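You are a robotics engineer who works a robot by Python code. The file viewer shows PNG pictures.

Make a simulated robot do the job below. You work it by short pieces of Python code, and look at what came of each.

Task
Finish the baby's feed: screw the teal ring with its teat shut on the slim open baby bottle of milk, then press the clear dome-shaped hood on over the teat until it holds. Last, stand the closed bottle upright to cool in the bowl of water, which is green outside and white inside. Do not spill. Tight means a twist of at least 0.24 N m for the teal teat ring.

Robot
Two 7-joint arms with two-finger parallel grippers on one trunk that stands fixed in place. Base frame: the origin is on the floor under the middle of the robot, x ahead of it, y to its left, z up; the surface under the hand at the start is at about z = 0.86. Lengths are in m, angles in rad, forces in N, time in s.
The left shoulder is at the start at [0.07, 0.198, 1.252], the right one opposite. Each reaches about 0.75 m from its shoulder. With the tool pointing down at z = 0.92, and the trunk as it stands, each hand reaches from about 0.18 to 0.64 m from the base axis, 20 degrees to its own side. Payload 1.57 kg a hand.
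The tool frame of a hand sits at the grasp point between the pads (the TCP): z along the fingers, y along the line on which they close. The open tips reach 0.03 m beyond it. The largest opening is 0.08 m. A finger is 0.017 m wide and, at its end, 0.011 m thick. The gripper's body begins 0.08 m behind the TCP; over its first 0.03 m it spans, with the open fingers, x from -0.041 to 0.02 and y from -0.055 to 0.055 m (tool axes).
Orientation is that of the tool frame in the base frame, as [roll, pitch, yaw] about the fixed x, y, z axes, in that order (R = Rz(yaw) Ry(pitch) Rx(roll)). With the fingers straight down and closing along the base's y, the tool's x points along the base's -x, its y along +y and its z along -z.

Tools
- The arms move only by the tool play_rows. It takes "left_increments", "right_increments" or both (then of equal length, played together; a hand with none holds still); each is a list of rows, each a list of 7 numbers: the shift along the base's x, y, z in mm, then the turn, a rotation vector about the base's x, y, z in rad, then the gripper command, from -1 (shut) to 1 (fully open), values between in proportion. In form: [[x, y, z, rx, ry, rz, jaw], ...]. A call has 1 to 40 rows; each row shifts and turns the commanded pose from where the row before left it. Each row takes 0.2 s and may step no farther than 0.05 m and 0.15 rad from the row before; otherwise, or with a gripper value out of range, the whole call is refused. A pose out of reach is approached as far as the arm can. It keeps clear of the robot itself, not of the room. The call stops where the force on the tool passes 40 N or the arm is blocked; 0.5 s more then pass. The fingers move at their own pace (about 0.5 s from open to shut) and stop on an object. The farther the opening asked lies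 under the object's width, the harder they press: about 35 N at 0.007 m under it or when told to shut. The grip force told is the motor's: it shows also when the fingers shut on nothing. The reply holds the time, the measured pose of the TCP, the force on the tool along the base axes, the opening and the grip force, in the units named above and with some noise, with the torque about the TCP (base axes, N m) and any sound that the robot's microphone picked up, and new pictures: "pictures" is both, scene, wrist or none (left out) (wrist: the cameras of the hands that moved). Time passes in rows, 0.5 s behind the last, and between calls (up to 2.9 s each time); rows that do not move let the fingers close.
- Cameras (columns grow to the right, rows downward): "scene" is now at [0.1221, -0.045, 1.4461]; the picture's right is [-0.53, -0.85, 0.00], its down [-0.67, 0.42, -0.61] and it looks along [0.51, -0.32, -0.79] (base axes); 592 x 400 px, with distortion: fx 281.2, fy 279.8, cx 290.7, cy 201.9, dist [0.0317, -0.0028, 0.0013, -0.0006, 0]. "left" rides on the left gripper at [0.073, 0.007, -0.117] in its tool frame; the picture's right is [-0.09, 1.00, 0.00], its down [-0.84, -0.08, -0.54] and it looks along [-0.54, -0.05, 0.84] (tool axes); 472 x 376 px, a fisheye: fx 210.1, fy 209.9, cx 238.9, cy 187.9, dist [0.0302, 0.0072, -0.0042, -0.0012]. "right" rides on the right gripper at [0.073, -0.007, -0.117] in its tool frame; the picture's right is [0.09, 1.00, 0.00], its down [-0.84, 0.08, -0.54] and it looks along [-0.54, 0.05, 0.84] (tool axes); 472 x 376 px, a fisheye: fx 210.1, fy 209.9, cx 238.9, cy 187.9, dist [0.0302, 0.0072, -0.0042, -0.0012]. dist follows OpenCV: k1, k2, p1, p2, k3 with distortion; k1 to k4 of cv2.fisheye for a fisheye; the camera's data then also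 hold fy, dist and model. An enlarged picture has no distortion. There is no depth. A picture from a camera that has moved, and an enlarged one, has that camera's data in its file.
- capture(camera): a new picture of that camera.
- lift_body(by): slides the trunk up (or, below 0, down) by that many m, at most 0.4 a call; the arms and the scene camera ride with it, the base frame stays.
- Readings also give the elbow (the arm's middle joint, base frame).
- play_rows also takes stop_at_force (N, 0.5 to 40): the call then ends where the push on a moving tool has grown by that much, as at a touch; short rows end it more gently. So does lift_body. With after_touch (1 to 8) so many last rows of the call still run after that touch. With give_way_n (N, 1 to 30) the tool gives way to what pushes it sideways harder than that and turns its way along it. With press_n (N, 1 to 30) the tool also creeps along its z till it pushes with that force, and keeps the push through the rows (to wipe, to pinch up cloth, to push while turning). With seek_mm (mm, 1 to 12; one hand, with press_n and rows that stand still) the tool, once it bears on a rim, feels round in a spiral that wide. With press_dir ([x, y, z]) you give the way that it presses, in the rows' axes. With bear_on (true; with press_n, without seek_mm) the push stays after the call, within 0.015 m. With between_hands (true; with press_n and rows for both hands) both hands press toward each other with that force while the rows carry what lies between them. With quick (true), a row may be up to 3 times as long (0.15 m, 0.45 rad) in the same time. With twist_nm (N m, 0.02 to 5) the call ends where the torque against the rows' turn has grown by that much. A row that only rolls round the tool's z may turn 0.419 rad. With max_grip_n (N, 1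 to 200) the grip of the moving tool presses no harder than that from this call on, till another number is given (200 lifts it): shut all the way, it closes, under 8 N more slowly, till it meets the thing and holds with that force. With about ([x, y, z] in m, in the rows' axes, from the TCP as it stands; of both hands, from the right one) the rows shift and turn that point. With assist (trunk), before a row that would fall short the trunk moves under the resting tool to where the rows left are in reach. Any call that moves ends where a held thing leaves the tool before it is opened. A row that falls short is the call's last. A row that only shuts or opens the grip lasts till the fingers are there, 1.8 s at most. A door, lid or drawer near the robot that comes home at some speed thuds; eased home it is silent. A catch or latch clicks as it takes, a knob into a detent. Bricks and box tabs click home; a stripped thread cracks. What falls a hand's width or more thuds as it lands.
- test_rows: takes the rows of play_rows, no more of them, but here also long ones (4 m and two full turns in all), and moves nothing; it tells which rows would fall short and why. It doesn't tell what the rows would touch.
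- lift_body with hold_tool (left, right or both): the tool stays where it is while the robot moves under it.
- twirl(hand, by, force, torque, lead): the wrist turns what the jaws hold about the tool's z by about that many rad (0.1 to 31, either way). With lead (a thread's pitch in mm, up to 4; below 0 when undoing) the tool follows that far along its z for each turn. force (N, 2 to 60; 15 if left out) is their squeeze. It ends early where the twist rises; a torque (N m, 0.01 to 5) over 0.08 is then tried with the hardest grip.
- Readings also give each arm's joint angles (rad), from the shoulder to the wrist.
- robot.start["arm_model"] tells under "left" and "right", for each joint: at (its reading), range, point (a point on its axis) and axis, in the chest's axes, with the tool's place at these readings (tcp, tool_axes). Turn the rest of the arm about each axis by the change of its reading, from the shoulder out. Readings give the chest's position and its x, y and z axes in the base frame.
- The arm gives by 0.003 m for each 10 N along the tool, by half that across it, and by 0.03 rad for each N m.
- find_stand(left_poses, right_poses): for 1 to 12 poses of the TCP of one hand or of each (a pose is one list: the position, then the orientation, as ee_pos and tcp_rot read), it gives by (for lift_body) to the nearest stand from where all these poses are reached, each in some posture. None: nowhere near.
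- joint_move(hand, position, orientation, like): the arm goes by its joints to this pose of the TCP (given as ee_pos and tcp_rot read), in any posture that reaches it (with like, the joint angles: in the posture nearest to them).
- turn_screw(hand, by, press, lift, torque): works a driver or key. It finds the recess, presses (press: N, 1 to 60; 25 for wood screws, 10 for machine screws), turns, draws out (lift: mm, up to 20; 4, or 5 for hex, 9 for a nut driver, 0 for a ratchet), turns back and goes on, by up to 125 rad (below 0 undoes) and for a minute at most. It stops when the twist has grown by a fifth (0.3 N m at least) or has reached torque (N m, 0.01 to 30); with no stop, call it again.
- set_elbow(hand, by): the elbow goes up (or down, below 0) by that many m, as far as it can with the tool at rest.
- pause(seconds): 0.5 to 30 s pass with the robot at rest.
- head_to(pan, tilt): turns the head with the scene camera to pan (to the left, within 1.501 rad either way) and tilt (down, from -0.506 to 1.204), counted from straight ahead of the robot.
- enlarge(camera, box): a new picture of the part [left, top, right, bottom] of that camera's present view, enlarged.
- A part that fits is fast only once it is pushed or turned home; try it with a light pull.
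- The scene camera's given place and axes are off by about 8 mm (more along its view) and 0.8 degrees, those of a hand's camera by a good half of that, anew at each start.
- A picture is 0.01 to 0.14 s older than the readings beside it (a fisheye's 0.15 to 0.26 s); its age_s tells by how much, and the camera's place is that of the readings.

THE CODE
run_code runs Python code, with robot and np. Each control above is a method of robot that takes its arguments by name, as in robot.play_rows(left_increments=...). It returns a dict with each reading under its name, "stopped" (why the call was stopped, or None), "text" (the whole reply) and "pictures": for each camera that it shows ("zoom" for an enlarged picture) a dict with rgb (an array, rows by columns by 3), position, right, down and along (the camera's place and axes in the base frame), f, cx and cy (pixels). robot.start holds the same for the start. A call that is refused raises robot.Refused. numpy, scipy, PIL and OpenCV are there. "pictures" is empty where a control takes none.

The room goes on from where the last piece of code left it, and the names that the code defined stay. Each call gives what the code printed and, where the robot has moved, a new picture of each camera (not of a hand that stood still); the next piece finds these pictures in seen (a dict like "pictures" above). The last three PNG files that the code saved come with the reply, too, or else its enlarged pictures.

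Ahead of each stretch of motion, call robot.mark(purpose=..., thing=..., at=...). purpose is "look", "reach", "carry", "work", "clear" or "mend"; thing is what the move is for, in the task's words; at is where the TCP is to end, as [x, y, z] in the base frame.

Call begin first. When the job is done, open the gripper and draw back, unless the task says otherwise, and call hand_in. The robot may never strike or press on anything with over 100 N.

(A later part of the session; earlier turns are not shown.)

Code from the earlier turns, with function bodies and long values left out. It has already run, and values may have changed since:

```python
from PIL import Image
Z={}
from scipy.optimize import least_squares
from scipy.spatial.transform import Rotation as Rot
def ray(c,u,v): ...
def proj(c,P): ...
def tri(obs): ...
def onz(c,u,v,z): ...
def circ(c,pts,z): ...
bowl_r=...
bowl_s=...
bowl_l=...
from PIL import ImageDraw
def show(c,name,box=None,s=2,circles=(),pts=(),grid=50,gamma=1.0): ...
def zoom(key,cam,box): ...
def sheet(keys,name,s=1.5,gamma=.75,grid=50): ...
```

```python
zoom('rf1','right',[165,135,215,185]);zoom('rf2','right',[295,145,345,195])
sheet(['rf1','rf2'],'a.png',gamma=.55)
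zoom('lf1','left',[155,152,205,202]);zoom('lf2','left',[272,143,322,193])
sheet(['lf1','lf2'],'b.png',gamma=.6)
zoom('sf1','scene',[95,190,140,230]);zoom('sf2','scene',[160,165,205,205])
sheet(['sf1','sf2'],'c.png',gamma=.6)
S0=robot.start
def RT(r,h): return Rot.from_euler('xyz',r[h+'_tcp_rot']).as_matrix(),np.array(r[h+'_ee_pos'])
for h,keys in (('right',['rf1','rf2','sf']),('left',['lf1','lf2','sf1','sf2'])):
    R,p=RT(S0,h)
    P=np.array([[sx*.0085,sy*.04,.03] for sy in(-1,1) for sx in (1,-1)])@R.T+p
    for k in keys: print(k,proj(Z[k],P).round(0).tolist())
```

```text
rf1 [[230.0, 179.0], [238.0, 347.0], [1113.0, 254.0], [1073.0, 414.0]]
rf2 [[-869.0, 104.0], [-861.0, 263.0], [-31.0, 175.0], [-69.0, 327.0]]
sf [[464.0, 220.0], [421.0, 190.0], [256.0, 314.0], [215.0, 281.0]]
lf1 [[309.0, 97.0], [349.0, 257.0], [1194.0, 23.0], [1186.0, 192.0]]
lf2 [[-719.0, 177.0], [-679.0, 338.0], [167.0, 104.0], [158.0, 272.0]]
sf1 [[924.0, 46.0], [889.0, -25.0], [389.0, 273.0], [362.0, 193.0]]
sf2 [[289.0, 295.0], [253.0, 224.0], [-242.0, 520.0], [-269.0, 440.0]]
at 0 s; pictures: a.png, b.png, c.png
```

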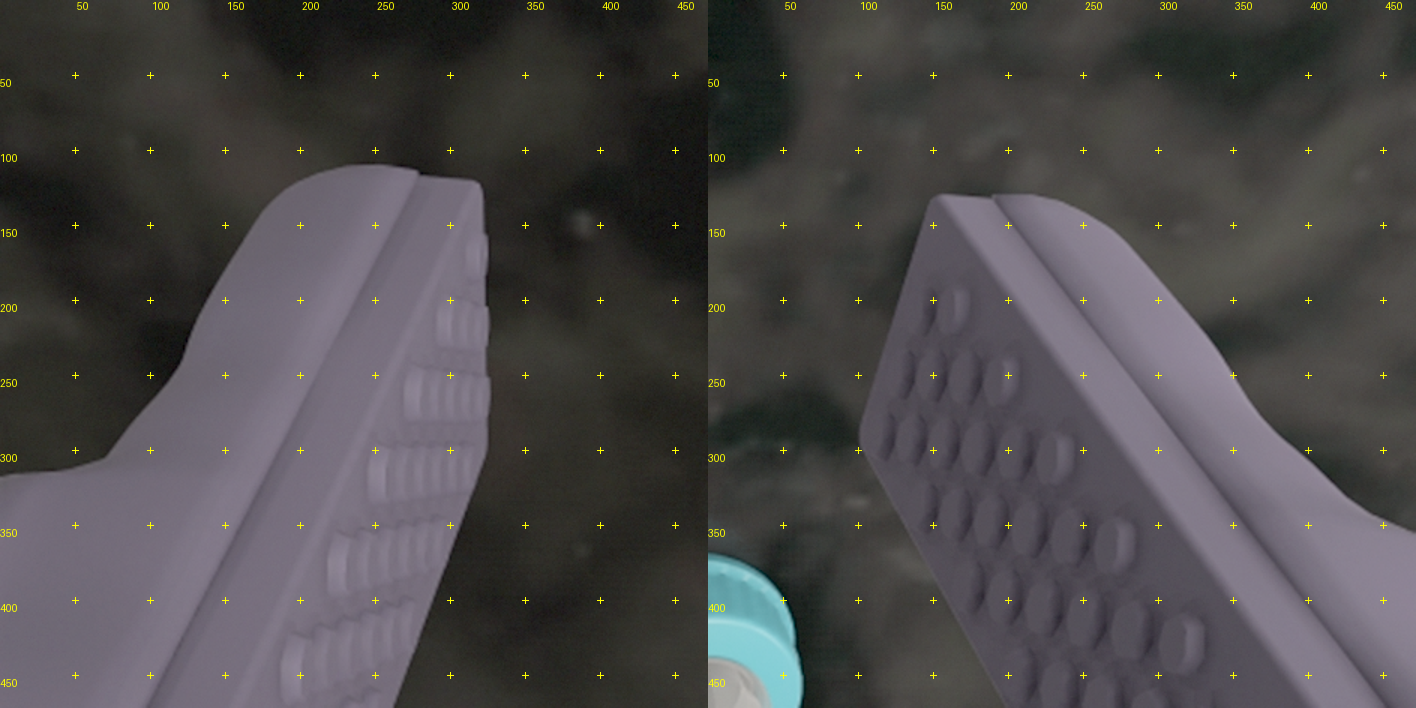

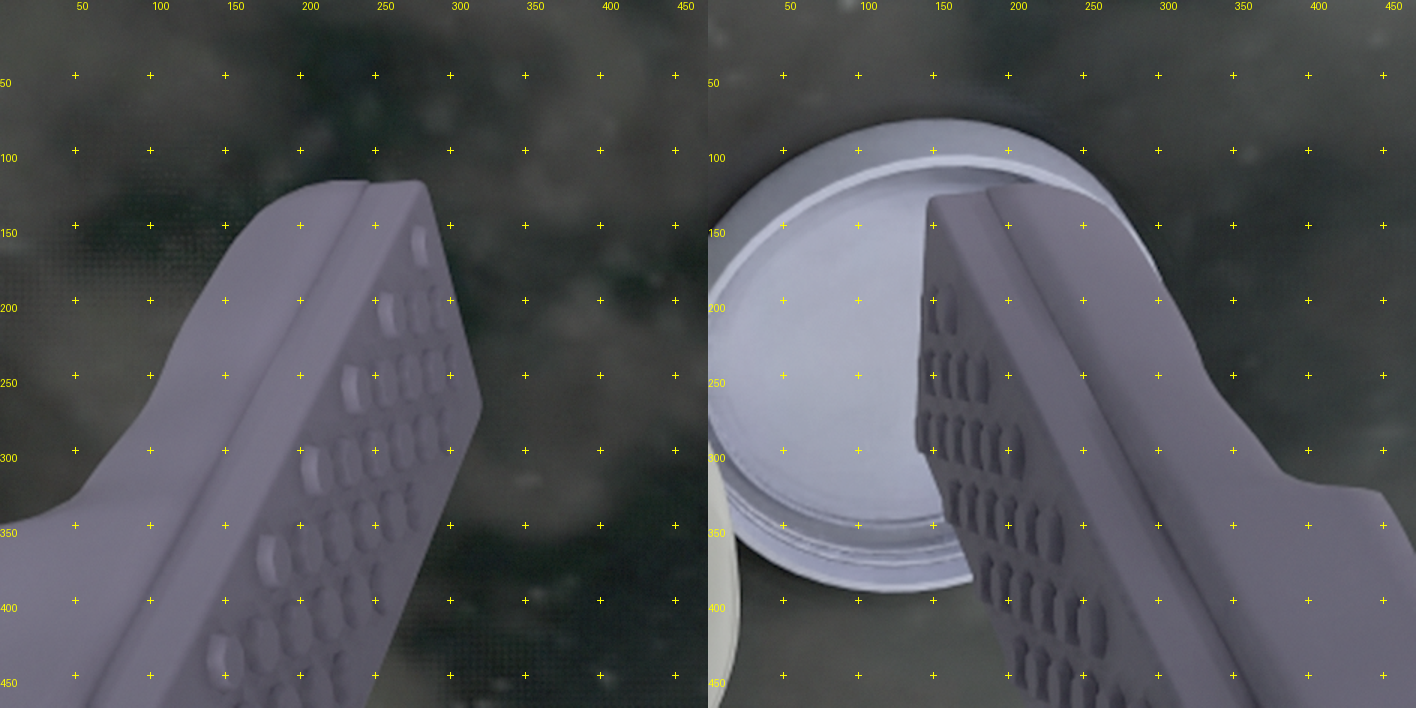

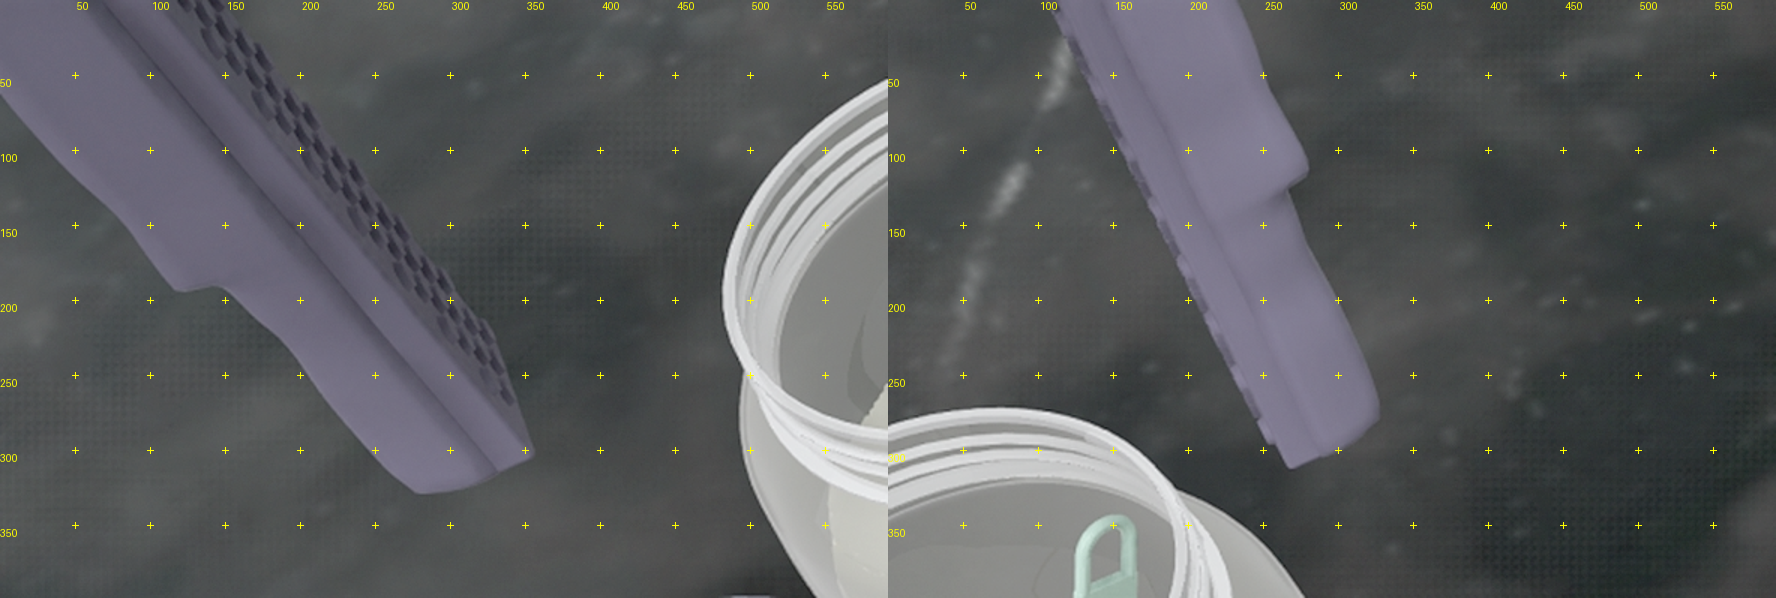

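```python
def D(pts,org=(0,0),s=1.5,off=0): return [(org[0]+(x-off+.5)/s-.5,org[1]+(y+.5)/s-.5) for x,y in pts]
CAMOF={}
for k in Z: CAMOF[k]={'s':'scene','r':'right','l':'left'}[k[0]]
def corr(c,e):
    Rc=np.stack([c['right'],c['down'],c['along']],1)
    U,_,Vt=np.linalg.svd(Rc);Rc=U@Vt
    R2=Rc@Rot.from_rotvec(e[3:6]).as_matrix()
    d=dict(c);d['position']=np.array(c['position'])+Rc@e[:3];d['right'],d['down'],d['along']=R2.T
    return d
o_s2=dict(org=(180,70),s=4);o_r2=dict(org=(60,170),s=4);o_l1=dict(org=(105,100),s=3)
o_s3=dict(org=(120,50),s=3);o_r1=dict(org=(40,130),s=3);o_l2=dict(org=(55,150),s=3)
CIR={ # name: init(x,y,z,r), obs
'mouth':([.353,-.035,.983,.017],[('s2',D([(365,60),(450,75),(520,135),(553,225),(535,315),(480,400),(400,462),(290,490),(200,472),(130,410),(102,310),(125,215),(200,125),(280,78)],**o_s2)),
  ('r2',D([(1020,296),(1080,315),(1109,370),(1085,445),(1020,520),(930,580),(835,606),(775,590),(746,530),(770,450),(840,375),(930,317)],**o_r2)),
  ('l1',D([(340,120),(430,138),(520,205),(600,320),(645,470),(635,620),(585,735),(500,805),(410,828),(310,800),(200,715),(115,580),(80,430),(100,290),(160,190),(250,135)],**o_l1))]),
'hoodbase':([.573,-.304,.873,.021],[('s3',D([(752,261),(850,285),(920,340),(947,410),(920,487),(850,537),(750,557),(650,537),(578,485),(549,415),(575,340),(650,283)],**o_s3)),
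  ('r1',D([(280,56),(370,75),(440,130),(466,205),(440,290),(370,360),(250,395),(150,370),(85,310),(63,230),(90,150),(170,85)],**o_r1)),
  ('l2',D([(320,73),(410,90),(490,145),(545,215),(561,280),(525,350),(430,376),(330,352),(250,300),(200,230),(190,165),(230,100)],**o_l2))]),
'flange':([.573,-.24,.873,.021],[('s3',D([(55,635),(75,705),(150,770),(250,793),(350,765),(425,700),(455,620)],**o_s3)),('r1',D([(628,305),(650,225),(730,145),(850,108),(940,125),(1005,185),(1028,250)],**o_r1)),('l2',D([(676,135),(720,75),(810,42),(900,62),(980,125),(1030,200),(1030,265)],**o_l2))]),
'teatbase':([.573,-.24,.89,.012],[('s3',D([(130,530),(170,582),(235,600),(305,580),(352,520)],**o_s3)),('r1',D([(750,385),(790,325),(872,289),(945,310),(987,380)],**o_r1)),('l2',D([(675,245),(710,205),(765,193),(830,215),(880,265),(888,310)],**o_l2))]),
'ringtop':([.573,-.24,.89,.019],[('s3',D([(65,560),(110,630),(230,662),(340,635),(415,565)],**o_s3)),('r1',D([(680,370),(720,290),(800,240),(890,226),(980,255),(1035,320)],**o_r1)),('l2',D([(665,165),(720,135),(780,132),(860,160),(930,220),(962,300)],**o_l2))]),
'jar':([.52,0,.96,.035],[('sj',D([(495,157),(550,175),(568,215),(545,265),(490,298),(435,307),(385,290),(368,250),(390,205),(440,168)])),('lj',D([(1155,343),(1240,365),(1300,425),(1313,490),(1290,555),(1230,600),(1155,615),(1075,597),(1015,545),(998,480),(1020,410),(1080,362)],off=888)),('rj',D([(1240,342),(1290,353),(1307,385),(1280,432),(1220,472),(1160,486),(1095,435),(1130,385),(1185,355)],off=888))]),
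'lid':([.52,.08,.89,.035],[('sj',D([(375,370),(430,385),(447,425),(425,480),(370,522),(305,540),(255,522),(241,485),(262,432),(315,388)])),('lj',D([(1475,140),(1380,165),(1320,220),(1307,270),(1340,355),(1430,399),(1550,160)],off=888)),('rj',D([(1300,211),(1340,225),(1348,252),(1325,298),(1280,333),(1250,222)],off=888))]),
'bowl':([.472,-.357,.92,.061],[('r3',bowl_r),('s1',bowl_s),('l3',bowl_l)])}
PTS={'hoodtop':([.573,-.304,.92],[('s3',D([(738,118)],**o_s3)[0]),('r1',D([(312,477)],**o_r1)[0]),('l2',D([(162,430)],**o_l2)[0])]),
'teat':([.573,-.24,.92],[('s3',D([(224,374)],**o_s3)[0]),('r1',D([(912,505)],**o_r1)[0]),('l2',D([(705,378)],**o_l2)[0])]),
'switch':([.62,-.26,.88],[('s3',D([(124,234)],**o_s3)[0]),('r1',D([(650,688)],**o_r1)[0]),('l2',D([(863,575)],**o_l2)[0])]),
'scoop':([.53,0,.95],[('sj',D([(537,212)])[0]),('lj',D([(1058,497)],off=888)[0])]),
'button':([.35,-.9,.88],[('sp',D([(638,460)])[0]),('rp',D([(960,414)],off=888)[0])]),
'disp':([.35,-.85,.88],[('sp',D([(584,496)])[0]),('rp',D([(1009,419)],off=888)[0])]),
}
FT=[('right','rf1',1,-1,(321.5,120)),('right','rf1',-1,-1,(325,301)),('right','rf2',1,1,(150.5,129)),('right','rf2',-1,1,(100.5,295)),
('left','lf1',1,-1,(283.5,120)),('left','lf1',-1,-1,(322,272)),('left','lf2',1,1,(146.5,131)),('left','lf2',-1,1,(139.5,300)),
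('right','sf',1,-1,(440,222.5)),('right','sf',-1,-1,(399.5,194.5)),('right','sf',1,1,(232,321)),
('left','sf1',1,1,(356.5,304.5)),('left','sf1',-1,1,(328,218.5)),('left','sf2',1,-1,(268,312.5))]
def rays(c,pts):
    p=np.array(pts,float);d=((p[:,:1]-c['cx'])/c['f'])*c['right']+((p[:,1:]-c['cy'])/c['f'])*c['down']+c['along']
    return d/np.linalg.norm(d,axis=1,keepdims=True)
def angres(c,P,uv):
    d=rays(c,[uv])[0];v=P-c['position'];v/=np.linalg.norm(v);return (d-v)
def circres(c,ci,pts):
    d=rays(c,pts);t=(ci[2]-c['position'][2])/d[:,2];P=c['position']+d*t[:,None]
    return (np.linalg.norm(P[:,:2]-ci[:2],axis=1)-ci[3])/t
def unpack(x):
    E={'scene':x[:6],'right':x[6:12],'left':x[12:18]};ft=x[18:21];i=21;C={};P={}
    for k in CIR: C[k]=x[i:i+4];i+=4
    for k in PTS: P[k]=x[i:i+3];i+=3
    return E,ft,C,P
def res(x,verbose=False):
    E,ft,C,P=unpack(x);cc={k:corr(Z[k],E[CAMOF[k]]) for k in CAMOF};r=[]
    r+=[E['scene'][:3]/[.005,.005,.008],E['scene'][3:]/.009,E['right'][:3]/.004,E['right'][3:]/.006,E['left'][:3]/.004,E['left'][3:]/.006,(ft-[.0085,.0405,.03])/[.001,.0007,.001]]
    for k in CIR:
        for z,pts in CIR[k][1]:
            e=circres(cc[z],C[k],pts)/.001;r.append(e)
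            if verbose: print(k,z,e.round(1))
    for k in PTS:
        for z,uv in PTS[k][1]:
            e=angres(cc[z],P[k],uv)/.0008;r.append(e)
            if verbose: print(k,z,e.round(1))
    for h,z,sx,sy,uv in FT:
        R,p=RT(S0,h);e=angres(cc[z],p+R@(ft*[sx,sy,1]),uv)/.002;r.append(e)
        if verbose: print(h,z,e.round(1))
    return np.concatenate(r)
x0=np.concatenate([np.zeros(18),[.0085,.04,.03]]+[CIR[k][0] for k in CIR]+[PTS[k][0] for k in PTS])
sol=least_squares(res,x0,loss='soft_l1',f_scale=2,x_scale=.01);res(sol.x,True)
E,ft,C,P=unpack(sol.x);print(E,ft);sd=unpack(np.sqrt(np.diag(np.linalg.inv(sol.jac.T@sol.jac))))
for k in C: print(k,C[k],sd[2][k])
for k in P: print(k,P[k],sd[3][k])
```

```text
mouth s2 [ 0.1  0.6  0.2  0.3 -0.5 -0.9 -0.5 -0.3 -0.2 -0.6 -0.8 -0.8 -1.1 -0.6]
mouth r2 [ 0.3 -0.   0.8  0.8 -0.  -0.5 -0.7 -1.1 -0.7  0.7  0.1  0.5]
mouth l1 [ 0.1  0.1 -1.3 -1.8 -0.6  0.9  3.   3.   2.5 -0.3 -2.6 -2.2 -0.1  1.3
  1.7  0.6]
hoodbase s3 [ 0.4 -0.5 -0.6 -0.   0.4  0.2 -0.1 -0.3 -0.2  0.3  0.2  0.1]
hoodbase r1 [-0.1 -0.1  0.1 -0.2 -1.2 -0.6  0.3 -0.1 -0.4 -0.2 -0.1 -0.9]
hoodbase l2 [ 0.5  1.5 -0.  -0.   0.3  0.3  0.2  0.3  0.8  0.5  0.  -0.4]
flange s3 [ 0.3 -0.3 -0.1  0.8 -0.3 -1.1 -0.2]
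flange r1 [ 0.3 -0.2 -0.   0.8  0.7 -0.5  0.2]
flange l2 [ 0.4 -1.2  0.5  0.5 -1.6  0.1  0.2]
teatbase s3 [-0.4  0.   0.5 -0.1 -0.8]
teatbase r1 [ 0.3 -0.4  0.3 -1.1  0.3]
teatbase l2 [ 0.6 -0.3  0.4  0.3  0.4 -0.4]
ringtop s3 [-0.1  0.3 -0.6 -0.5  0.5]
ringtop r1 [-0.1  0.2 -0.5 -1.  -1.4  0. ]
ringtop l2 [ 0.1  0.9  1.3  0.7  0.1 -0.1]
jar sj [-0.6 -0.9 -0.2  0.2 -1.9 -1.8 -0.5  0.5 -0.3  0.3]
jar lj [ 6.1  2.4 -1.  -1.4  2.1  2.7  1.7  0.1 -0.9 -1.2  2.6  4.4]
jar rj [-0.6 -1.2 -1.5 -2.8 -0.9 -0.  -1.2 -0.9 -1.7]
lid sj [-0.2  1.6  1.  -0.4 -2.1  0.3  1.5  0.7 -1.2 -1.9]
lid lj [-1.  -0.5  2.5  0.1 -2.7  2.7  0.9]
lid rj [ 0.4  1.2 -0.1 -0.9 -0.5 -3.3]
bowl r3 [ 0.5 -1.2 -1.5 -0.3  0.4  1.2  0.3  0.5 -2.2  1.  -1.5 -0.3  0.5  0.6]
bowl s1 [ 0.5 -1.1 -0.2  1.5  1.1  0.5 -0.1  1.8  0.7  2.   2.7  1.6]
bowl l3 [-0.6 -0.5  0.2 -2.6 -1.2 -1.7 -0.7  2.8  0.7 -2.2 -0.1 -0. ]
hoodtop s3 [0.3 0.3 0.1]
hoodtop r1 [ 0.  -0.1 -0. ]
hoodtop l2 [-0.2 -0.1 -0.1]
teat s3 [0.2 0.1 0.1]
teat r1 [-0.1 -0.  -0.1]
teat l2 [-0.1 -0.  -0. ]
switch s3 [0.2 0.  0.1]
switch r1 [-0.1 -0.  -0.1]
switch l2 [-0.1  0.  -0. ]
scoop sj [-0.4  0.9 -0.4]
scoop lj [ 0.2 -0.5  0.2]
button sp [-0.1 -0.2  0.3]
button rp [ 0.1  0.1 -0.2]
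disp sp [-0.1 -0.1  0.1]
disp rp [ 0.   0.  -0.1]
right rf1 [0.3 0.1 0.1]
right rf1 [-0.5  0.3 -0.3]
right rf2 [ 0.1 -0.3 -0.1]
right rf2 [-0.  0.  0.]
left lf1 [-0.1 -0.1  0. ]
left lf1 [-0.8 -0.3 -0.4]
left lf2 [-0.4  0.1 -0.1]
left lf2 [1.3 0.3 0.8]
right sf [ 0.3 -0.   0.3]
right sf [-0.  -0.1  0.1]
right sf [-0.1 -0.1 -0. ]
left sf1 [-0.4  0.2 -0.3]
left sf1 [ 0.4 -0.1  0.4]
left sf2 [ 0.  -0.1  0. ]
{'scene': array([-0.0001, -0.0021, -0.002 , -0.0003,  0.0095,  0.008 ]), 'right': array([-0.0111,  0.0032,  0.0143,  0.0046, -0.0031, -0.0016]), 'left': array([ 0.0016, -0.0017, -0.0023,  0.0011,  0.0036, -0.0045])} [0.0084 0.0408 0.0299]
mouth [ 0.3592 -0.0378  0.9669  0.0175] [0.0007 0.0003 0.0014 0.0001]
hoodbase [ 0.5832 -0.3162  0.8595  0.0234] [0.001  0.0006 0.0015 0.0001]
flange [ 0.5835 -0.2499  0.8602  0.0229] [0.001  0.0006 0.0015 0.0002]
teatbase [ 0.5836 -0.25    0.8817  0.0131] [0.0009 0.0006 0.0015 0.0002]
ringtop [ 0.5845 -0.2501  0.8775  0.0202] [0.0009 0.0006 0.0015 0.0003]
jar [0.5855 0.0011 0.9592 0.0364] [0.0009 0.0005 0.0015 0.0001]
lid [0.581  0.0845 0.8754 0.0387] [0.0012 0.0007 0.0019 0.0003]
bowl [ 0.475  -0.3677  0.9142  0.0618] [0.0008 0.0005 0.0013 0.0001]
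hoodtop [ 0.5833 -0.3163  0.9076] [0.0009 0.0006 0.0015]
teat [ 0.5839 -0.2501  0.9036] [0.0009 0.0006 0.0015]
switch [ 0.6353 -0.2623  0.8734] [0.0011 0.0007 0.0016]
scoop [ 0.6015 -0.0227  0.9369] [0.0028 0.0006 0.0038]
button [ 0.3368 -1.0163  0.8832] [0.0016 0.0067 0.0045]
disp [ 0.337  -0.9739  0.8786] [0.0015 0.0059 0.0043]
at 0 s; pictures: none, as the robot has not moved
```

```python
def CC(k): return corr(Z[k],E[CAMOF[k]])
def sil(c,pts,ax):
    out=[]
    for d in rays(c,pts):
        o=c['position'];t=-((o[:2]-ax)@d[:2])/(d[:2]@d[:2]);Q=o+t*d
        out.append((round(1000*(Q[2]-.86),1),round(1000*np.linalg.norm(Q[:2]-ax),1)))
    return [(float(a),float(b)) for a,b in out]
B=C['mouth'][:2].copy()
print(sil(CC('r2'),D([(300,90),(380,96),(460,107),(540,135),(610,158),(700,168),(820,176),(900,198),(950,240)],**o_r2),B))
print(sil(CC('r2'),D([(70,415),(150,455),(240,483),(340,500),(420,535),(500,575),(600,597),(700,582)],**o_r2),B))
print(sil(CC('s2'),D([(92,450),(110,550),(170,650),(232,705),(270,810),(350,915)],**o_s2),B))
print(sil(CC('s2'),D([(600,160),(680,270),(720,400),(780,470),(825,580),(840,690)],**o_s2),B))
H=C['hoodbase'][:2].copy();G=C['teatbase'][:2].copy()
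print('hood',sil(CC('s3'),D([(538,410),(543,320),(550,220),(575,140),(958,410),(945,300),(932,200),(905,140)],**o_s3),H))
print('hood',sil(CC('l2'),D([(195,120),(130,185),(60,275),(540,355),(450,425),(360,490)],**o_l2),H))
print('ring',sil(CC('s3'),D([(55,635),(62,560),(62,520),(455,620),(432,550),(422,490),(174,374),(275,374)],**o_s3),G))
zoom('sk','scene',[190,75,300,185]);
cs=[(*B,.86+h,r) for h,r in((.003,.0245),(.025,.026),(.05,.0228),(.08,.026),(.095,.0175))]
show(CC('r2'),'a.png',(60,170,350,340),4,circles=cs,grid=0,gamma=.7)
show(CC('s2'),'b.png',(180,70,410,330),3,circles=cs,grid=0)
show(CC('sk'),'c.png',s=1.5,gamma=.6)
```

```text
[(-2.2, 24.7), (11.1, 25.6), (24.0, 26.0), (37.5, 24.4), (48.6, 23.3), (60.6, 23.9), (75.1, 25.3), (85.3, 24.5), (93.4, 21.4)]
[(-4.8, 22.5), (13.2, 24.1), (30.1, 23.8), (45.8, 21.9), (59.9, 22.8), (73.6, 24.2), (86.9, 23.0), (95.9, 18.2)]
[(104.8, 21.0), (88.9, 23.9), (66.9, 24.3), (50.1, 22.8), (27.8, 24.9), (-2.9, 24.3)]
[(103.1, 22.1), (78.5, 24.3), (51.0, 23.1), (32.1, 25.3), (4.7, 25.1), (-22.1, 22.4)]
hood [(1.4, 24.9), (16.7, 23.6), (33.2, 22.0), (45.7, 18.7), (-0.7, 24.7), (18.1, 23.1), (34.7, 21.6), (44.2, 18.5)]
hood [(5.0, 24.0), (20.3, 23.0), (38.3, 20.3), (1.6, 25.2), (21.0, 23.0), (38.3, 20.6)]
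ring [(5.1, 22.8), (17.6, 20.8), (24.2, 20.1), (-0.4, 22.7), (12.0, 20.8), (22.3, 20.2), (45.1, 5.6), (43.2, 5.3)]
Traceback (most recent call last):
  File "code10", line 22, in <module>
    show(CC('sk'),'c.png',s=1.5,gamma=.6)
         ~~^^^^^^
  File "code10", line 2, in CC
    def CC(k): return corr(Z[k],E[CAMOF[k]])
                                  ~~~~~^^^
KeyError: 'sk'
at 0 s; pictures: a.png, b.png
```

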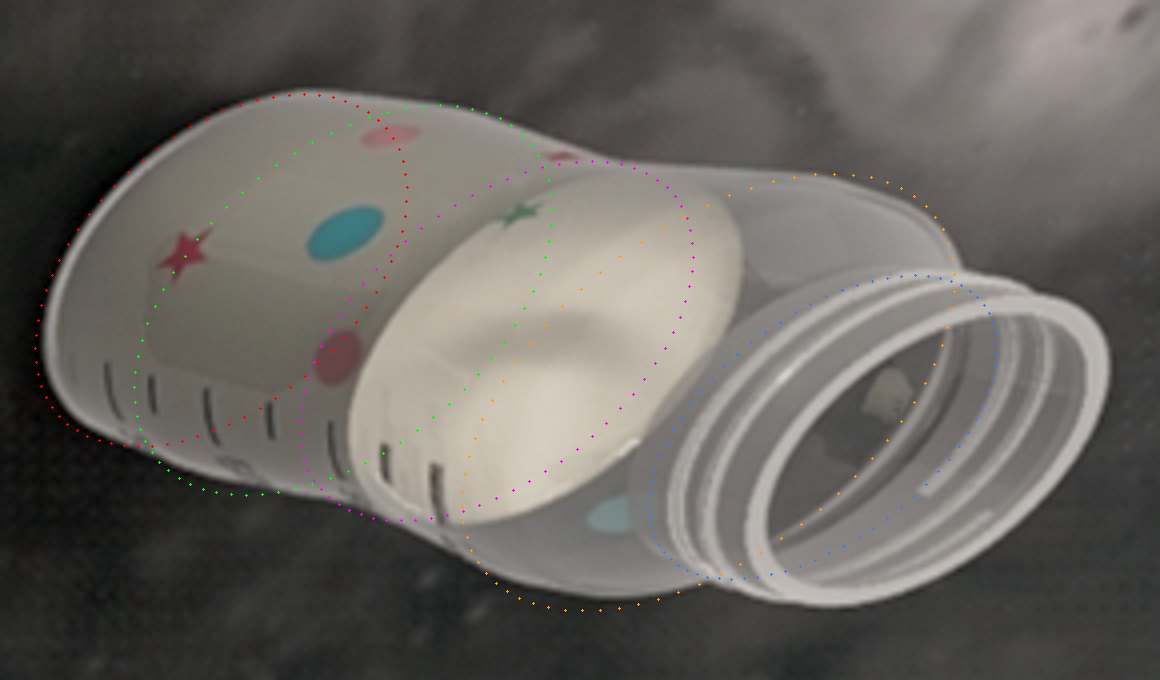

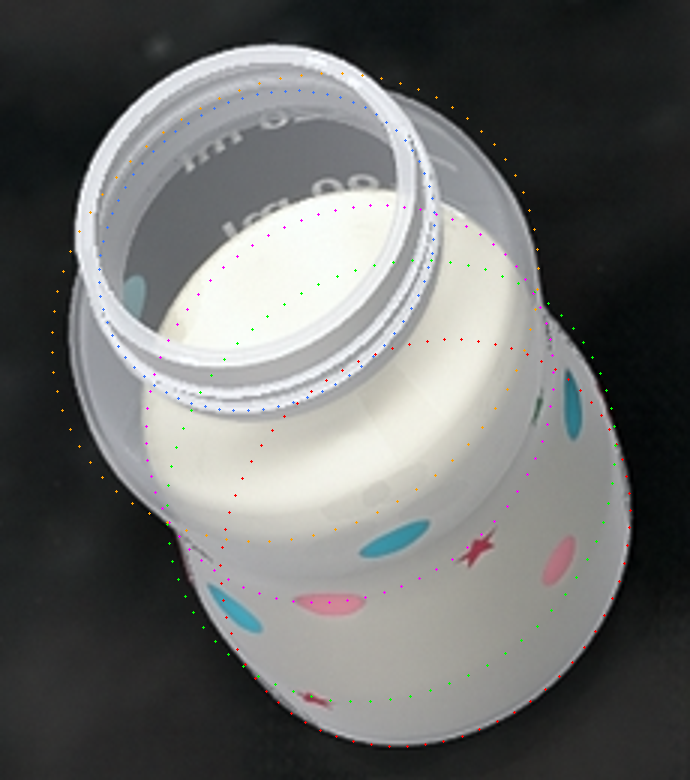

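```python
def zoom(key,cam,box):
    Z[key]=robot.enlarge(camera=cam,box=box)['pictures']['zoom']; CAMOF[key]=cam; return Z[key]
zoom('sk','scene',[190,75,300,185]);zoom('rk','right',[215,200,325,300])
sheet(['sk','rk'],'a.png',gamma=.55)
zoom('sg','scene',[340,0,500,140]);zoom('sg2','scene',[30,70,200,230])
sheet(['sg','sg2'],'b.png',gamma=.6)
```

```text
at 0 s; pictures: a.png, b.png
```

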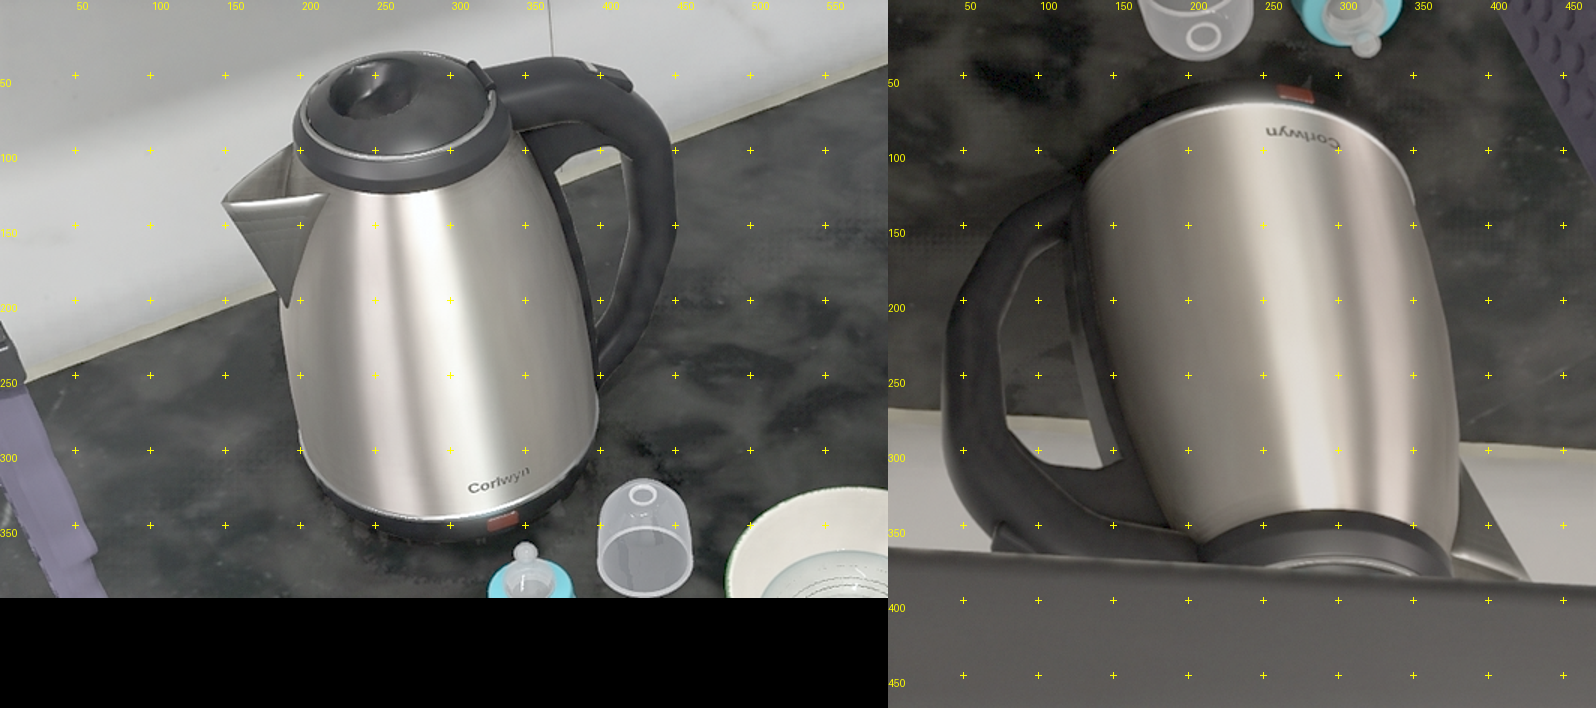

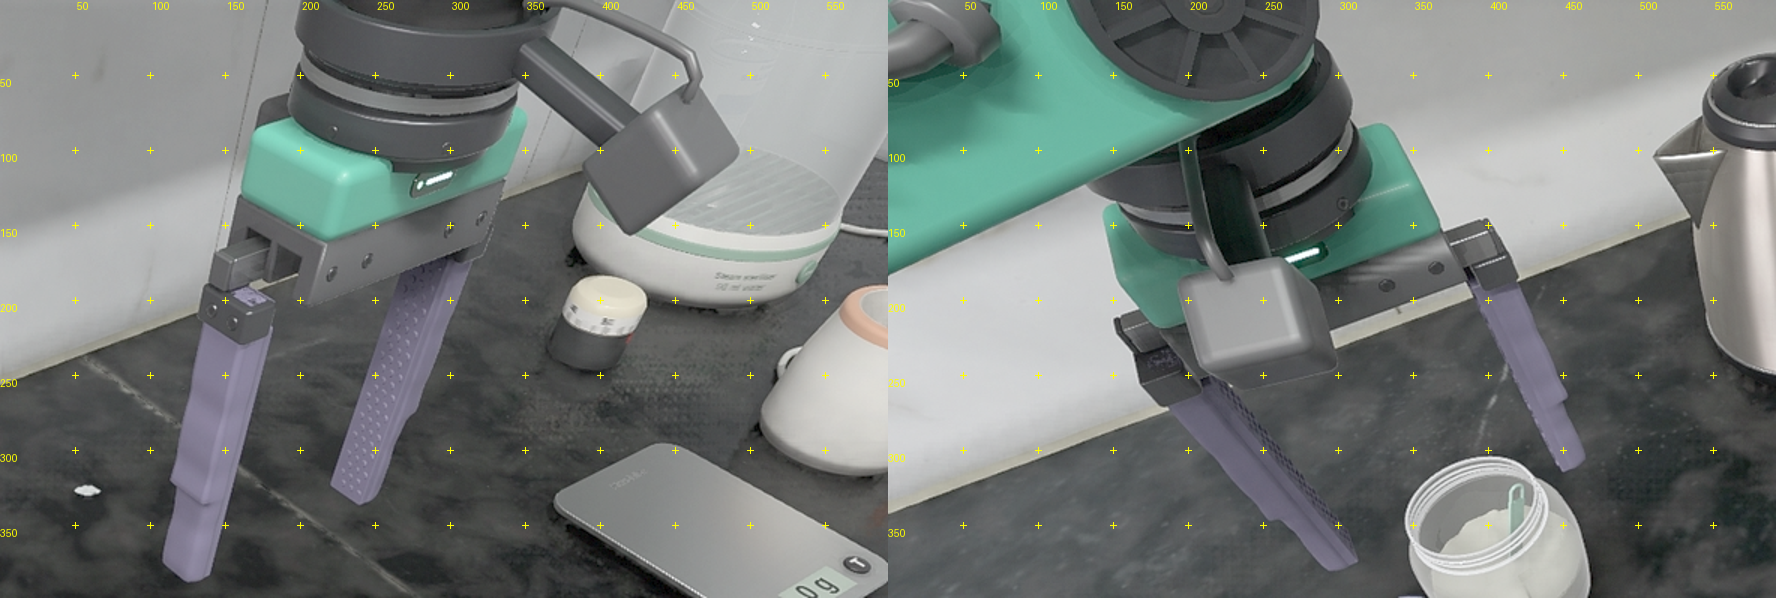

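```python
def fitc(obs,x0):
    s=least_squares(lambda x:np.concatenate([circres(c,x,p) for c,p in obs])/.001,x0,x_scale=.01);return s.x,s.fun.round(1)
kb,e=fitc([(CC('sk'),D([(302,450),(330,490),(380,513),(440,519),(510,503),(565,468),(596,415)])),(CC('rk'),D([(1090,178),(1130,138),(1190,111),(1260,101),(1330,113),(1385,150),(1413,195)],off=888))],[.71,-.28,.885,.075]);print(kb,e)
kt,e=fitc([(CC('sk'),D([(296,150),(335,183),(400,195),(465,180),(510,140)])),(CC('rk'),D([(1198,550),(1255,520),(1330,509),(1400,520),(1445,555)],off=888))],[.71,-.28,1.05,.05]);print(kt,e)
K=kb[:2]
print(sil(CC('sk'),D([(299,430),(287,360),(280,300),(598,410),(585,320),(560,220),(525,150)]),K))
print(sil(CC('rk'),D([(1415,200),(1440,300),(1457,400),(1458,500),(1085,220),(1100,350),(1135,460),(1190,545)],off=888),K))
print('counter edge',[onz(corr(S0['pictures']['scene'],E['scene']),u,v,.86) for u,v in [(250,325),(375,243),(150,392)]])
AM=S0['arm_model']
def fk(h,q,chest,full=False):
    m=AM[h];R=np.eye(3);t=np.zeros(3);pts=[];axs=[]
    for i in range(7):
        p=np.array(m['point'][i]);a=np.array(m['axis'][i]);a=a/np.linalg.norm(a)
        pts.append(R@p+t+chest);axs.append(R@a)
        Ri=Rot.from_rotvec(a*(q[i]-m['at'][i])).as_matrix()
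        t=R@(p-Ri@p)+t;R=R@Ri
    P=R@np.array(m['tcp'])+t+chest;Rt=R@np.array(m['tool_axes']).T
    return (P,Rt,pts,axs) if full else (P,Rt)
ch=np.array(S0['chest position'])
for h in('left','right'): print(fk(h,S0[h+'_joint angles'],ch))
def Rside(az,p):
    a=np.radians(az);p=np.radians(p)
    z=np.array([np.cos(p)*np.cos(a),np.cos(p)*np.sin(a),-np.sin(p)]);x=np.array([np.sin(p)*np.cos(a),np.sin(p)*np.sin(a),np.cos(p)])
    return np.stack([x,np.cross(z,x),z],1)
def Rdown(camaz): return Rside(camaz,90)
def pose(p,R): return [float(v) for v in p]+[float(v) for v in Rot.from_matrix(R).as_euler('xyz')]
W=C['bowl'][:2].copy()
for az in(-45,-60,-75):
    r=robot.find_stand(left_poses=[pose([*B,.928],Rside(az,15)),pose([*W,.934],Rside(-55,15)),pose([*W,1.0],Rside(-55,15))],right_poses=[pose([*G,.893],Rdown(180)),pose([*H,.895],Rdown(180)),pose([*B,1.0],Rdown(-60)),pose([*B,1.06],Rdown(-60))]);print(az,r['text'])
```

```text
[ 0.7152 -0.2732  0.8826  0.0809] [-0.7  0.5 -0.3 -1.2 -3.1 -3.5 -1.2 -0.2  1.5  1.3  1.8  1.6 -0.9  1.1]
[ 0.7131 -0.2734  1.0532  0.0484] [ 0.9 -0.8  1.   0.6  0.5 -0.4 -0.2 -0.4  0.3 -0.8]
[(32.9, 79.0), (78.9, 75.7), (114.7, 71.6), (18.3, 80.6), (79.6, 76.8), (139.8, 67.9), (177.9, 54.3)]
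[(33.3, 81.2), (88.3, 76.3), (133.6, 69.5), (171.1, 58.3), (8.9, 73.1), (85.4, 69.3), (137.5, 57.9), (172.3, 40.1)]
counter edge [array([ 0.2861, -0.058 ,  0.86  ]), array([ 0.2884, -0.3916,  0.86  ]), array([0.2845, 0.1341, 0.86  ])]
(array([ 0.4487, -0.0088,  1.1401]), array([[-1.    ,  0.0009,  0.0037],
       [ 0.0009,  1.    , -0.0022],
       [-0.0037, -0.0022, -1.    ]]))
(array([ 0.3738, -0.3889,  1.1782]), array([[-1.    ,  0.0003,  0.0039],
       [ 0.0003,  1.    , -0.0026],
       [-0.0039, -0.0026, -1.    ]]))
-45 by: None
-60 by: None
-75 by: None
at 0 s; pictures: scene
```

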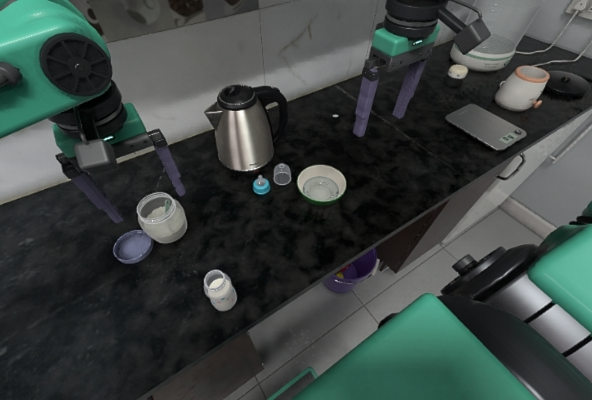

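```python
def fs(h,p,R):
    return robot.find_stand(**{h+'_poses':[pose(p,R)]})['text']
for az,p in((-45,15),(-60,15),(-75,15),(-90,15),(-60,25)): print('L bottle',az,p,fs('left',[*B,.928],Rside(az,p)))
for az,p in((-30,15),(-45,15),(-55,15),(-70,15),(-55,5),(-55,25)): print('L bowl',az,p,fs('left',[*W,.934],Rside(az,p)),fs('left',[*W,1.0],Rside(az,p)))
for a in(180,-150,150): print('R ring',a,fs('right',[*G,.893],Rdown(a)),'hood',fs('right',[*H,.895],Rdown(a)))
for a in(180,-120,-60,0,60): print('R bottle',a,fs('right',[*B,1.0],Rdown(a)),fs('right',[*B,1.06],Rdown(a)))
```

```text
L bottle -45 15 by: 0.0
L bottle -60 15 by: 0.0
L bottle -75 15 by: 0.0
L bottle -90 15 by: 0.0
L bottle -60 25 by: 0.0
L bowl -30 15 by: None by: None
L bowl -45 15 by: None by: None
L bowl -55 15 by: -0.2 by: -0.2
L bowl -70 15 by: -0.2 by: -0.2
L bowl -55 5 by: -0.3 by: -0.2
L bowl -55 25 by: None by: None
R ring 180 by: -0.1 hood by: None
R ring -150 by: -0.1 hood by: None
R ring 150 by: -0.1 hood by: None
R bottle 180 by: 0.0 by: 0.1
R bottle -120 by: 0.0 by: 0.1
R bottle -60 by: 0.0 by: 0.1
R bottle 0 by: 0.0 by: 0.1
R bottle 60 by: 0.1 by: 0.1
at 0 s; pictures: scene
```

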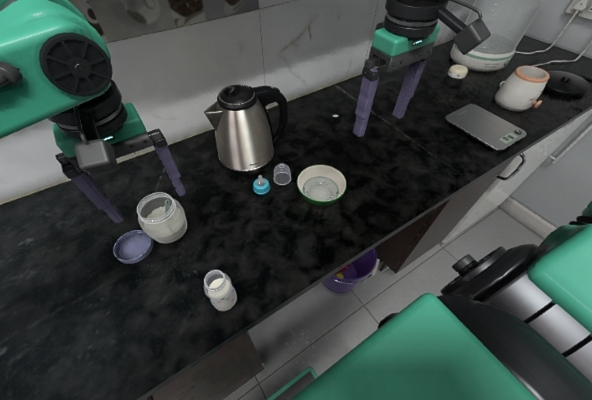

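```python
def ik_all(h,p,R,chest,n=60,seed=0):
    rg=np.array(AM[h]['range']);rs=np.random.RandomState(seed);out=[]
    def f(q):
        P,Rt=fk(h,q,chest);return np.r_[(P-p)*5,Rot.from_matrix(Rt@R.T).as_rotvec()]
    for i in range(n):
        s=least_squares(f,rs.uniform(rg[:,0],rg[:,1]),bounds=(rg[:,0],rg[:,1]),max_nfev=60)
        if s.cost<1e-7:
            m=np.min(np.minimum(s.x-rg[:,0],rg[:,1]-s.x)[:6]);out.append((m,s.x,fk(h,s.x,chest,True)[2][3]))
    return sorted(out,key=lambda t:-t[0])
for dz in(0,-.05,-.1):
    for nm,h,p,R in(('hood','right',[*H,.895],Rdown(180)),('ring','right',[*G,.893],Rdown(180)),('bottle1.0','right',[*B,1.0],Rdown(-60)),('bottle1.06','right',[*B,1.06],Rdown(-60)),('Lbowl','left',[*W,.934],Rside(-60,15))):
        o=ik_all(h,np.array(p),R,ch+[0,0,dz],n=14)
        print(dz,nm,len(o),[(round(float(m),2),q.round(2).tolist(),e.round(2).tolist()) for m,q,e in o[:2]])
def rowsto(p0,R0,p1,R1,n,jaw):
    return [[*((np.array(p1)-p0)*1000/n),*(Rot.from_matrix(R1@R0.T).as_rotvec()/n),jaw] for i in range(n)]
def L(rows): return [[float(v) for v in r] for r in rows]
R0,p0=RT(S0,'right')
for tgt,nm in((G,'ring'),(H,'hood')):
    a=np.array([*tgt,.96]);b=np.array([*tgt,.893])
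    print(nm,robot.test_rows(right_increments=L(rowsto(p0,R0,a,Rdown(-160),10,1)+rowsto(a,Rdown(-160),b,Rdown(-160),4,1)))['text'])
```

```text
0 hood 5 [(0.57, [1.37, 0.43, -1.84, 0.61, 1.76, -1.22, 0.17], [0.3, -0.28, 1.2]), (0.36, [1.14, 0.15, 0.92, 0.39, 2.38, 1.42, 2.68], [0.3, -0.26, 1.17])]
0 ring 6 [(0.74, [1.38, 0.42, -1.83, 0.83, 1.67, -1.21, 0.41], [0.3, -0.28, 1.2]), (0.57, [1.11, 0.38, -1.15, 0.79, 1.11, -1.43, 0.35], [0.29, -0.27, 1.15])]
0 bottle1.0 2 [(0.5, [1.48, 0.59, -1.61, 1.82, -1.66, 1.5, 2.28], [0.29, -0.32, 1.23]), (0.1, [0.94, 0.54, -1.18, 2.23, 1.15, -1.91, -0.58], [0.26, -0.31, 1.13])]
0 bottle1.06 3 [(0.44, [1.65, 0.6, -1.61, 1.83, -1.5, 1.56, 2.28], [0.29, -0.32, 1.27]), (0.26, [1.99, 0.59, -1.87, 2.25, 1.81, -1.32, -0.52], [0.28, -0.32, 1.34])]
0 Lbowl 0 []
-0.05 hood 3 [(0.69, [1.47, 0.57, -1.79, 0.86, 1.69, -1.31, 0.28], [0.29, -0.31, 1.17]), (0.21, [1.42, -0.01, 1.85, 0.24, -1.8, -1.36, -0.23], [0.32, -0.22, 1.16])]
-0.05 ring 2 [(0.41, [1.11, 0.44, -1.01, 0.96, 1.03, -1.6, 0.39], [0.29, -0.28, 1.11]), (0.18, [1.54, -0.22, 2.24, 0.49, -2.17, -1.25, -0.18], [0.32, -0.17, 1.18])]
-0.05 bottle1.0 2 [(0.45, [1.62, 0.6, -1.6, 1.83, -1.53, 1.56, 2.28], [0.29, -0.32, 1.21]), (0.22, [1.31, 0.61, -1.31, 2.26, 1.47, -1.79, -0.48], [0.29, -0.32, 1.15])]
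-0.05 bottle1.06 4 [(0.07, [1.36, 0.55, -1.13, 2.23, 1.63, -1.94, -0.45], [0.29, -0.31, 1.17]), (0.05, [1.33, 0.54, -1.11, 2.23, 1.61, -1.96, -0.45], [0.29, -0.31, 1.16])]
-0.05 Lbowl 0 []
-0.1 hood 7 [(0.36, [1.47, 0.54, -1.56, 0.4, -1.56, 1.48, 3.0], [0.3, -0.3, 1.13]), (0.34, [1.22, 0.56, -1.01, 0.93, 1.12, -1.67, 0.27], [0.29, -0.31, 1.09])]
-0.1 ring 5 [(0.36, [1.25, 0.53, -1.16, 1.06, 1.22, -1.65, 0.47], [0.29, -0.3, 1.09]), (0.15, [1.02, 0.22, -0.45, 0.94, 0.52, -1.86, 0.22], [0.29, -0.24, 1.05])]
-0.1 bottle1.0 3 [(0.38, [1.73, 0.59, -1.57, 1.81, -1.41, 1.63, 2.27], [0.29, -0.32, 1.19]), (0.29, [1.61, 0.58, -1.43, 1.81, -1.5, 1.72, 2.28], [0.29, -0.31, 1.17])]
-0.1 bottle1.06 3 [(0.16, [1.69, 0.54, -1.33, 1.74, -1.41, 1.85, 2.28], [0.3, -0.3, 1.19]), (0.11, [1.61, 0.57, -1.18, 2.16, 1.84, -1.89, -0.45], [0.29, -0.31, 1.17])]
-0.1 Lbowl 0 []
ring right hand would fall short: row 9, 10, 11, 12, 13, 14 (row 9: joint 1, 2 at its end (1 is at the shoulder); short by 0.028 m and 0.035 rad; another posture of the arm reaches the last pose; with assist the robot looks for a place from which the rows are in reach)
hood right hand would fall short: row 9, 10, 11, 12, 13, 14 (row 9: joint 1, 2 at its end (1 is at the shoulder); short by 0.021 m and 0.017 rad; another posture of the arm reaches the last pose; with assist the robot looks for a place from which the rows are in reach)
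at 0 s; pictures: scene
```

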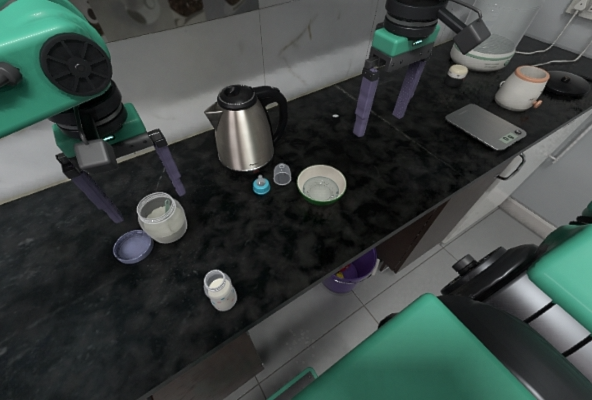

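```python
def ik(h,p,R,chest,q0,elbow=None,w=.02):
    rg=np.array(AM[h]['range']);q0=np.clip(q0,rg[:,0]+1e-3,rg[:,1]-1e-3)
    def f(q):
        P,Rt,pts,_=fk(h,q,chest,True);r=[(P-p)*50,10*Rot.from_matrix(Rt@R.T).as_rotvec(),w*(q-q0)]
        if elbow is not None: r.append([(pts[3][2]-elbow)*5])
        return np.concatenate(r)
    s=least_squares(f,q0,bounds=(rg[:,0],rg[:,1]));return s.x,np.linalg.norm(s.fun[:3])/50,np.linalg.norm(s.fun[3:6])/10
qr0=np.array(S0['right_joint angles']);ql0=np.array(S0['left_joint angles'])
for a in(-160,-150,-140):
  for ez in(1.17,1.2,1.23):
    q,e1,e2=ik('right',np.array([*G,.892]),Rdown(a),ch,np.array([1.4,.45,-1.8,.85,-1.45,1.25,2.8]),elbow=ez);print('ring',a,ez,q.round(2),round(e1,4),round(e2,4))
for tgt,ez in(([.53,-.27,1.05],1.29),([.56,-.26,1.0],1.26),([.5,-.28,1.08],1.31)):
    q,e1,e2=ik('right',np.array(tgt),Rdown(-145),ch,np.array([1.6,.5,-1.8,1.1,-1.45,1.25,2.8]),elbow=ez);print(tgt,q.round(2),e1,e2)
    for s in np.linspace(0,1,9):
        P,Rt,pts,_=fk('right',qr0+(q-qr0)*s,ch,True);print('  ',P.round(3),Rt[:,2].round(2),pts[3].round(2))
# gripper bump outline
R0,p0=RT(S0,'right');c=CC('sg')
for y in(.02,.025,.03,.04): print(y,(proj(c,p0+np.array([[-.041,y,-.09],[-.041,y,-.12]])@R0.T)*1.5).round(0).tolist())
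print((proj(c,p0+np.array([[-.02,.045,-.10],[.02,.045,-.10],[.02,-.045,-.10],[.02,.045,-.08]])@R0.T)*1.5).round(0).tolist())
```

```text
ring -160 1.17 [ 1.31  0.27 -2.01  0.14 -1.09  1.26  2.64] 0.0003 0.0015
ring -160 1.2 [ 1.41  0.29 -2.57  0.3  -0.57  1.17  2.66] 0.0003 0.0016
ring -160 1.23 [ 1.44  0.3  -2.57  0.34 -0.59  1.15  2.67] 0.0011 0.0052
ring -150 1.17 [ 1.31  0.27 -2.01  0.14 -1.09  1.26  2.47] 0.0003 0.0015
ring -150 1.2 [ 1.41  0.29 -2.57  0.3  -0.57  1.17  2.49] 0.0003 0.0016
ring -150 1.23 [ 1.44  0.3  -2.57  0.34 -0.59  1.15  2.5 ] 0.0011 0.0052
ring -140 1.17 [ 1.31  0.27 -2.01  0.14 -1.09  1.26  2.29] 0.0003 0.0015
ring -140 1.2 [ 1.41  0.29 -2.57  0.3  -0.57  1.17  2.31] 0.0003 0.0016
ring -140 1.23 [ 1.44  0.3  -2.57  0.34 -0.59  1.15  2.33] 0.0011 0.0052
[0.53, -0.27, 1.05] [ 1.83  0.8  -2.01  1.07 -1.29  1.44  2.75] 2.0735514025223733e-07 1.6148663117218265e-06
   [ 0.374 -0.389  1.178] [ 0. -0. -1.] [ 0.09 -0.39  1.42]
   [ 0.362 -0.431  1.155] [ 0.08  0.13 -0.99] [ 0.06 -0.42  1.38]
   [ 0.361 -0.444  1.114] [ 0.12  0.26 -0.96] [ 0.05 -0.44  1.33]
   [ 0.375 -0.428  1.069] [ 0.12  0.37 -0.92] [ 0.07 -0.45  1.28]
   [ 0.402 -0.391  1.032] [ 0.08  0.45 -0.89] [ 0.1  -0.45  1.25]
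   [ 0.433 -0.345  1.011] [ 0.02  0.46 -0.89] [ 0.14 -0.44  1.23]
   [ 0.464 -0.303  1.006] [-0.04  0.39 -0.92] [ 0.19 -0.42  1.23]
   [ 0.496 -0.276  1.018] [-0.06  0.23 -0.97] [ 0.23 -0.39  1.25]
   [ 0.53 -0.27  1.05] [ 0. -0. -1.] [ 0.26 -0.36  1.29]
[0.56, -0.26, 1.0] [ 1.65  0.64 -1.97  0.83 -1.28  1.37  2.67] 7.249496683381179e-07 4.43950485099783e-06
   [ 0.374 -0.389  1.178] [ 0. -0. -1.] [ 0.09 -0.39  1.42]
   [ 0.367 -0.437  1.151] [ 0.09  0.14 -0.99] [ 0.06 -0.42  1.37]
   [ 0.368 -0.455  1.101] [ 0.14  0.27 -0.95] [ 0.06 -0.44  1.32]
   [ 0.384 -0.441  1.046] [ 0.13  0.38 -0.91] [ 0.08 -0.45  1.27]
   [ 0.411 -0.404  0.999] [ 0.08  0.45 -0.89] [ 0.11 -0.45  1.23]
   [ 0.444 -0.354  0.968] [ 0.01  0.46 -0.89] [ 0.16 -0.43  1.21]
   [ 0.479 -0.308  0.956] [-0.05  0.39 -0.92] [ 0.21 -0.4   1.21]
   [ 0.517 -0.275  0.965] [-0.07  0.23 -0.97] [ 0.25 -0.37  1.23]
   [ 0.56 -0.26  1.  ] [ 0. -0. -1.] [ 0.29 -0.33  1.26]
[0.5, -0.28, 1.08] [ 1.99  0.91 -2.11  1.26 -1.27  1.47  2.79] 5.475117387100217e-07 2.3480090833196125e-06
   [ 0.374 -0.389  1.178] [ 0. -0. -1.] [ 0.09 -0.39  1.42]
   [ 0.358 -0.428  1.158] [ 0.08  0.13 -0.99] [ 0.06 -0.42  1.38]
   [ 0.354 -0.436  1.121] [ 0.12  0.26 -0.96] [ 0.05 -0.44  1.33]
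   [ 0.367 -0.418  1.082] [ 0.12  0.38 -0.92] [ 0.06 -0.45  1.29]
   [ 0.391 -0.381  1.052] [ 0.08  0.45 -0.89] [ 0.09 -0.45  1.25]
   [ 0.419 -0.337  1.037] [ 0.02  0.46 -0.89] [ 0.13 -0.44  1.24]
   [ 0.447 -0.299  1.036] [-0.04  0.39 -0.92] [ 0.17 -0.43  1.24]
   [ 0.473 -0.278  1.049] [-0.05  0.23 -0.97] [ 0.21 -0.41  1.27]
   [ 0.5  -0.28  1.08] [-0. -0. -1.] [ 0.23 -0.38  1.31]
0.02 [[232.0, 186.0], [253.0, 85.0]]
0.025 [[221.0, 190.0], [242.0, 89.0]]
0.03 [[209.0, 193.0], [230.0, 92.0]]
0.04 [[186.0, 201.0], [205.0, 99.0]]
[[225.0, 198.0], [318.0, 250.0], [523.0, 177.0], [300.0, 316.0]]
at 0 s; pictures: none, as the robot has not moved
```

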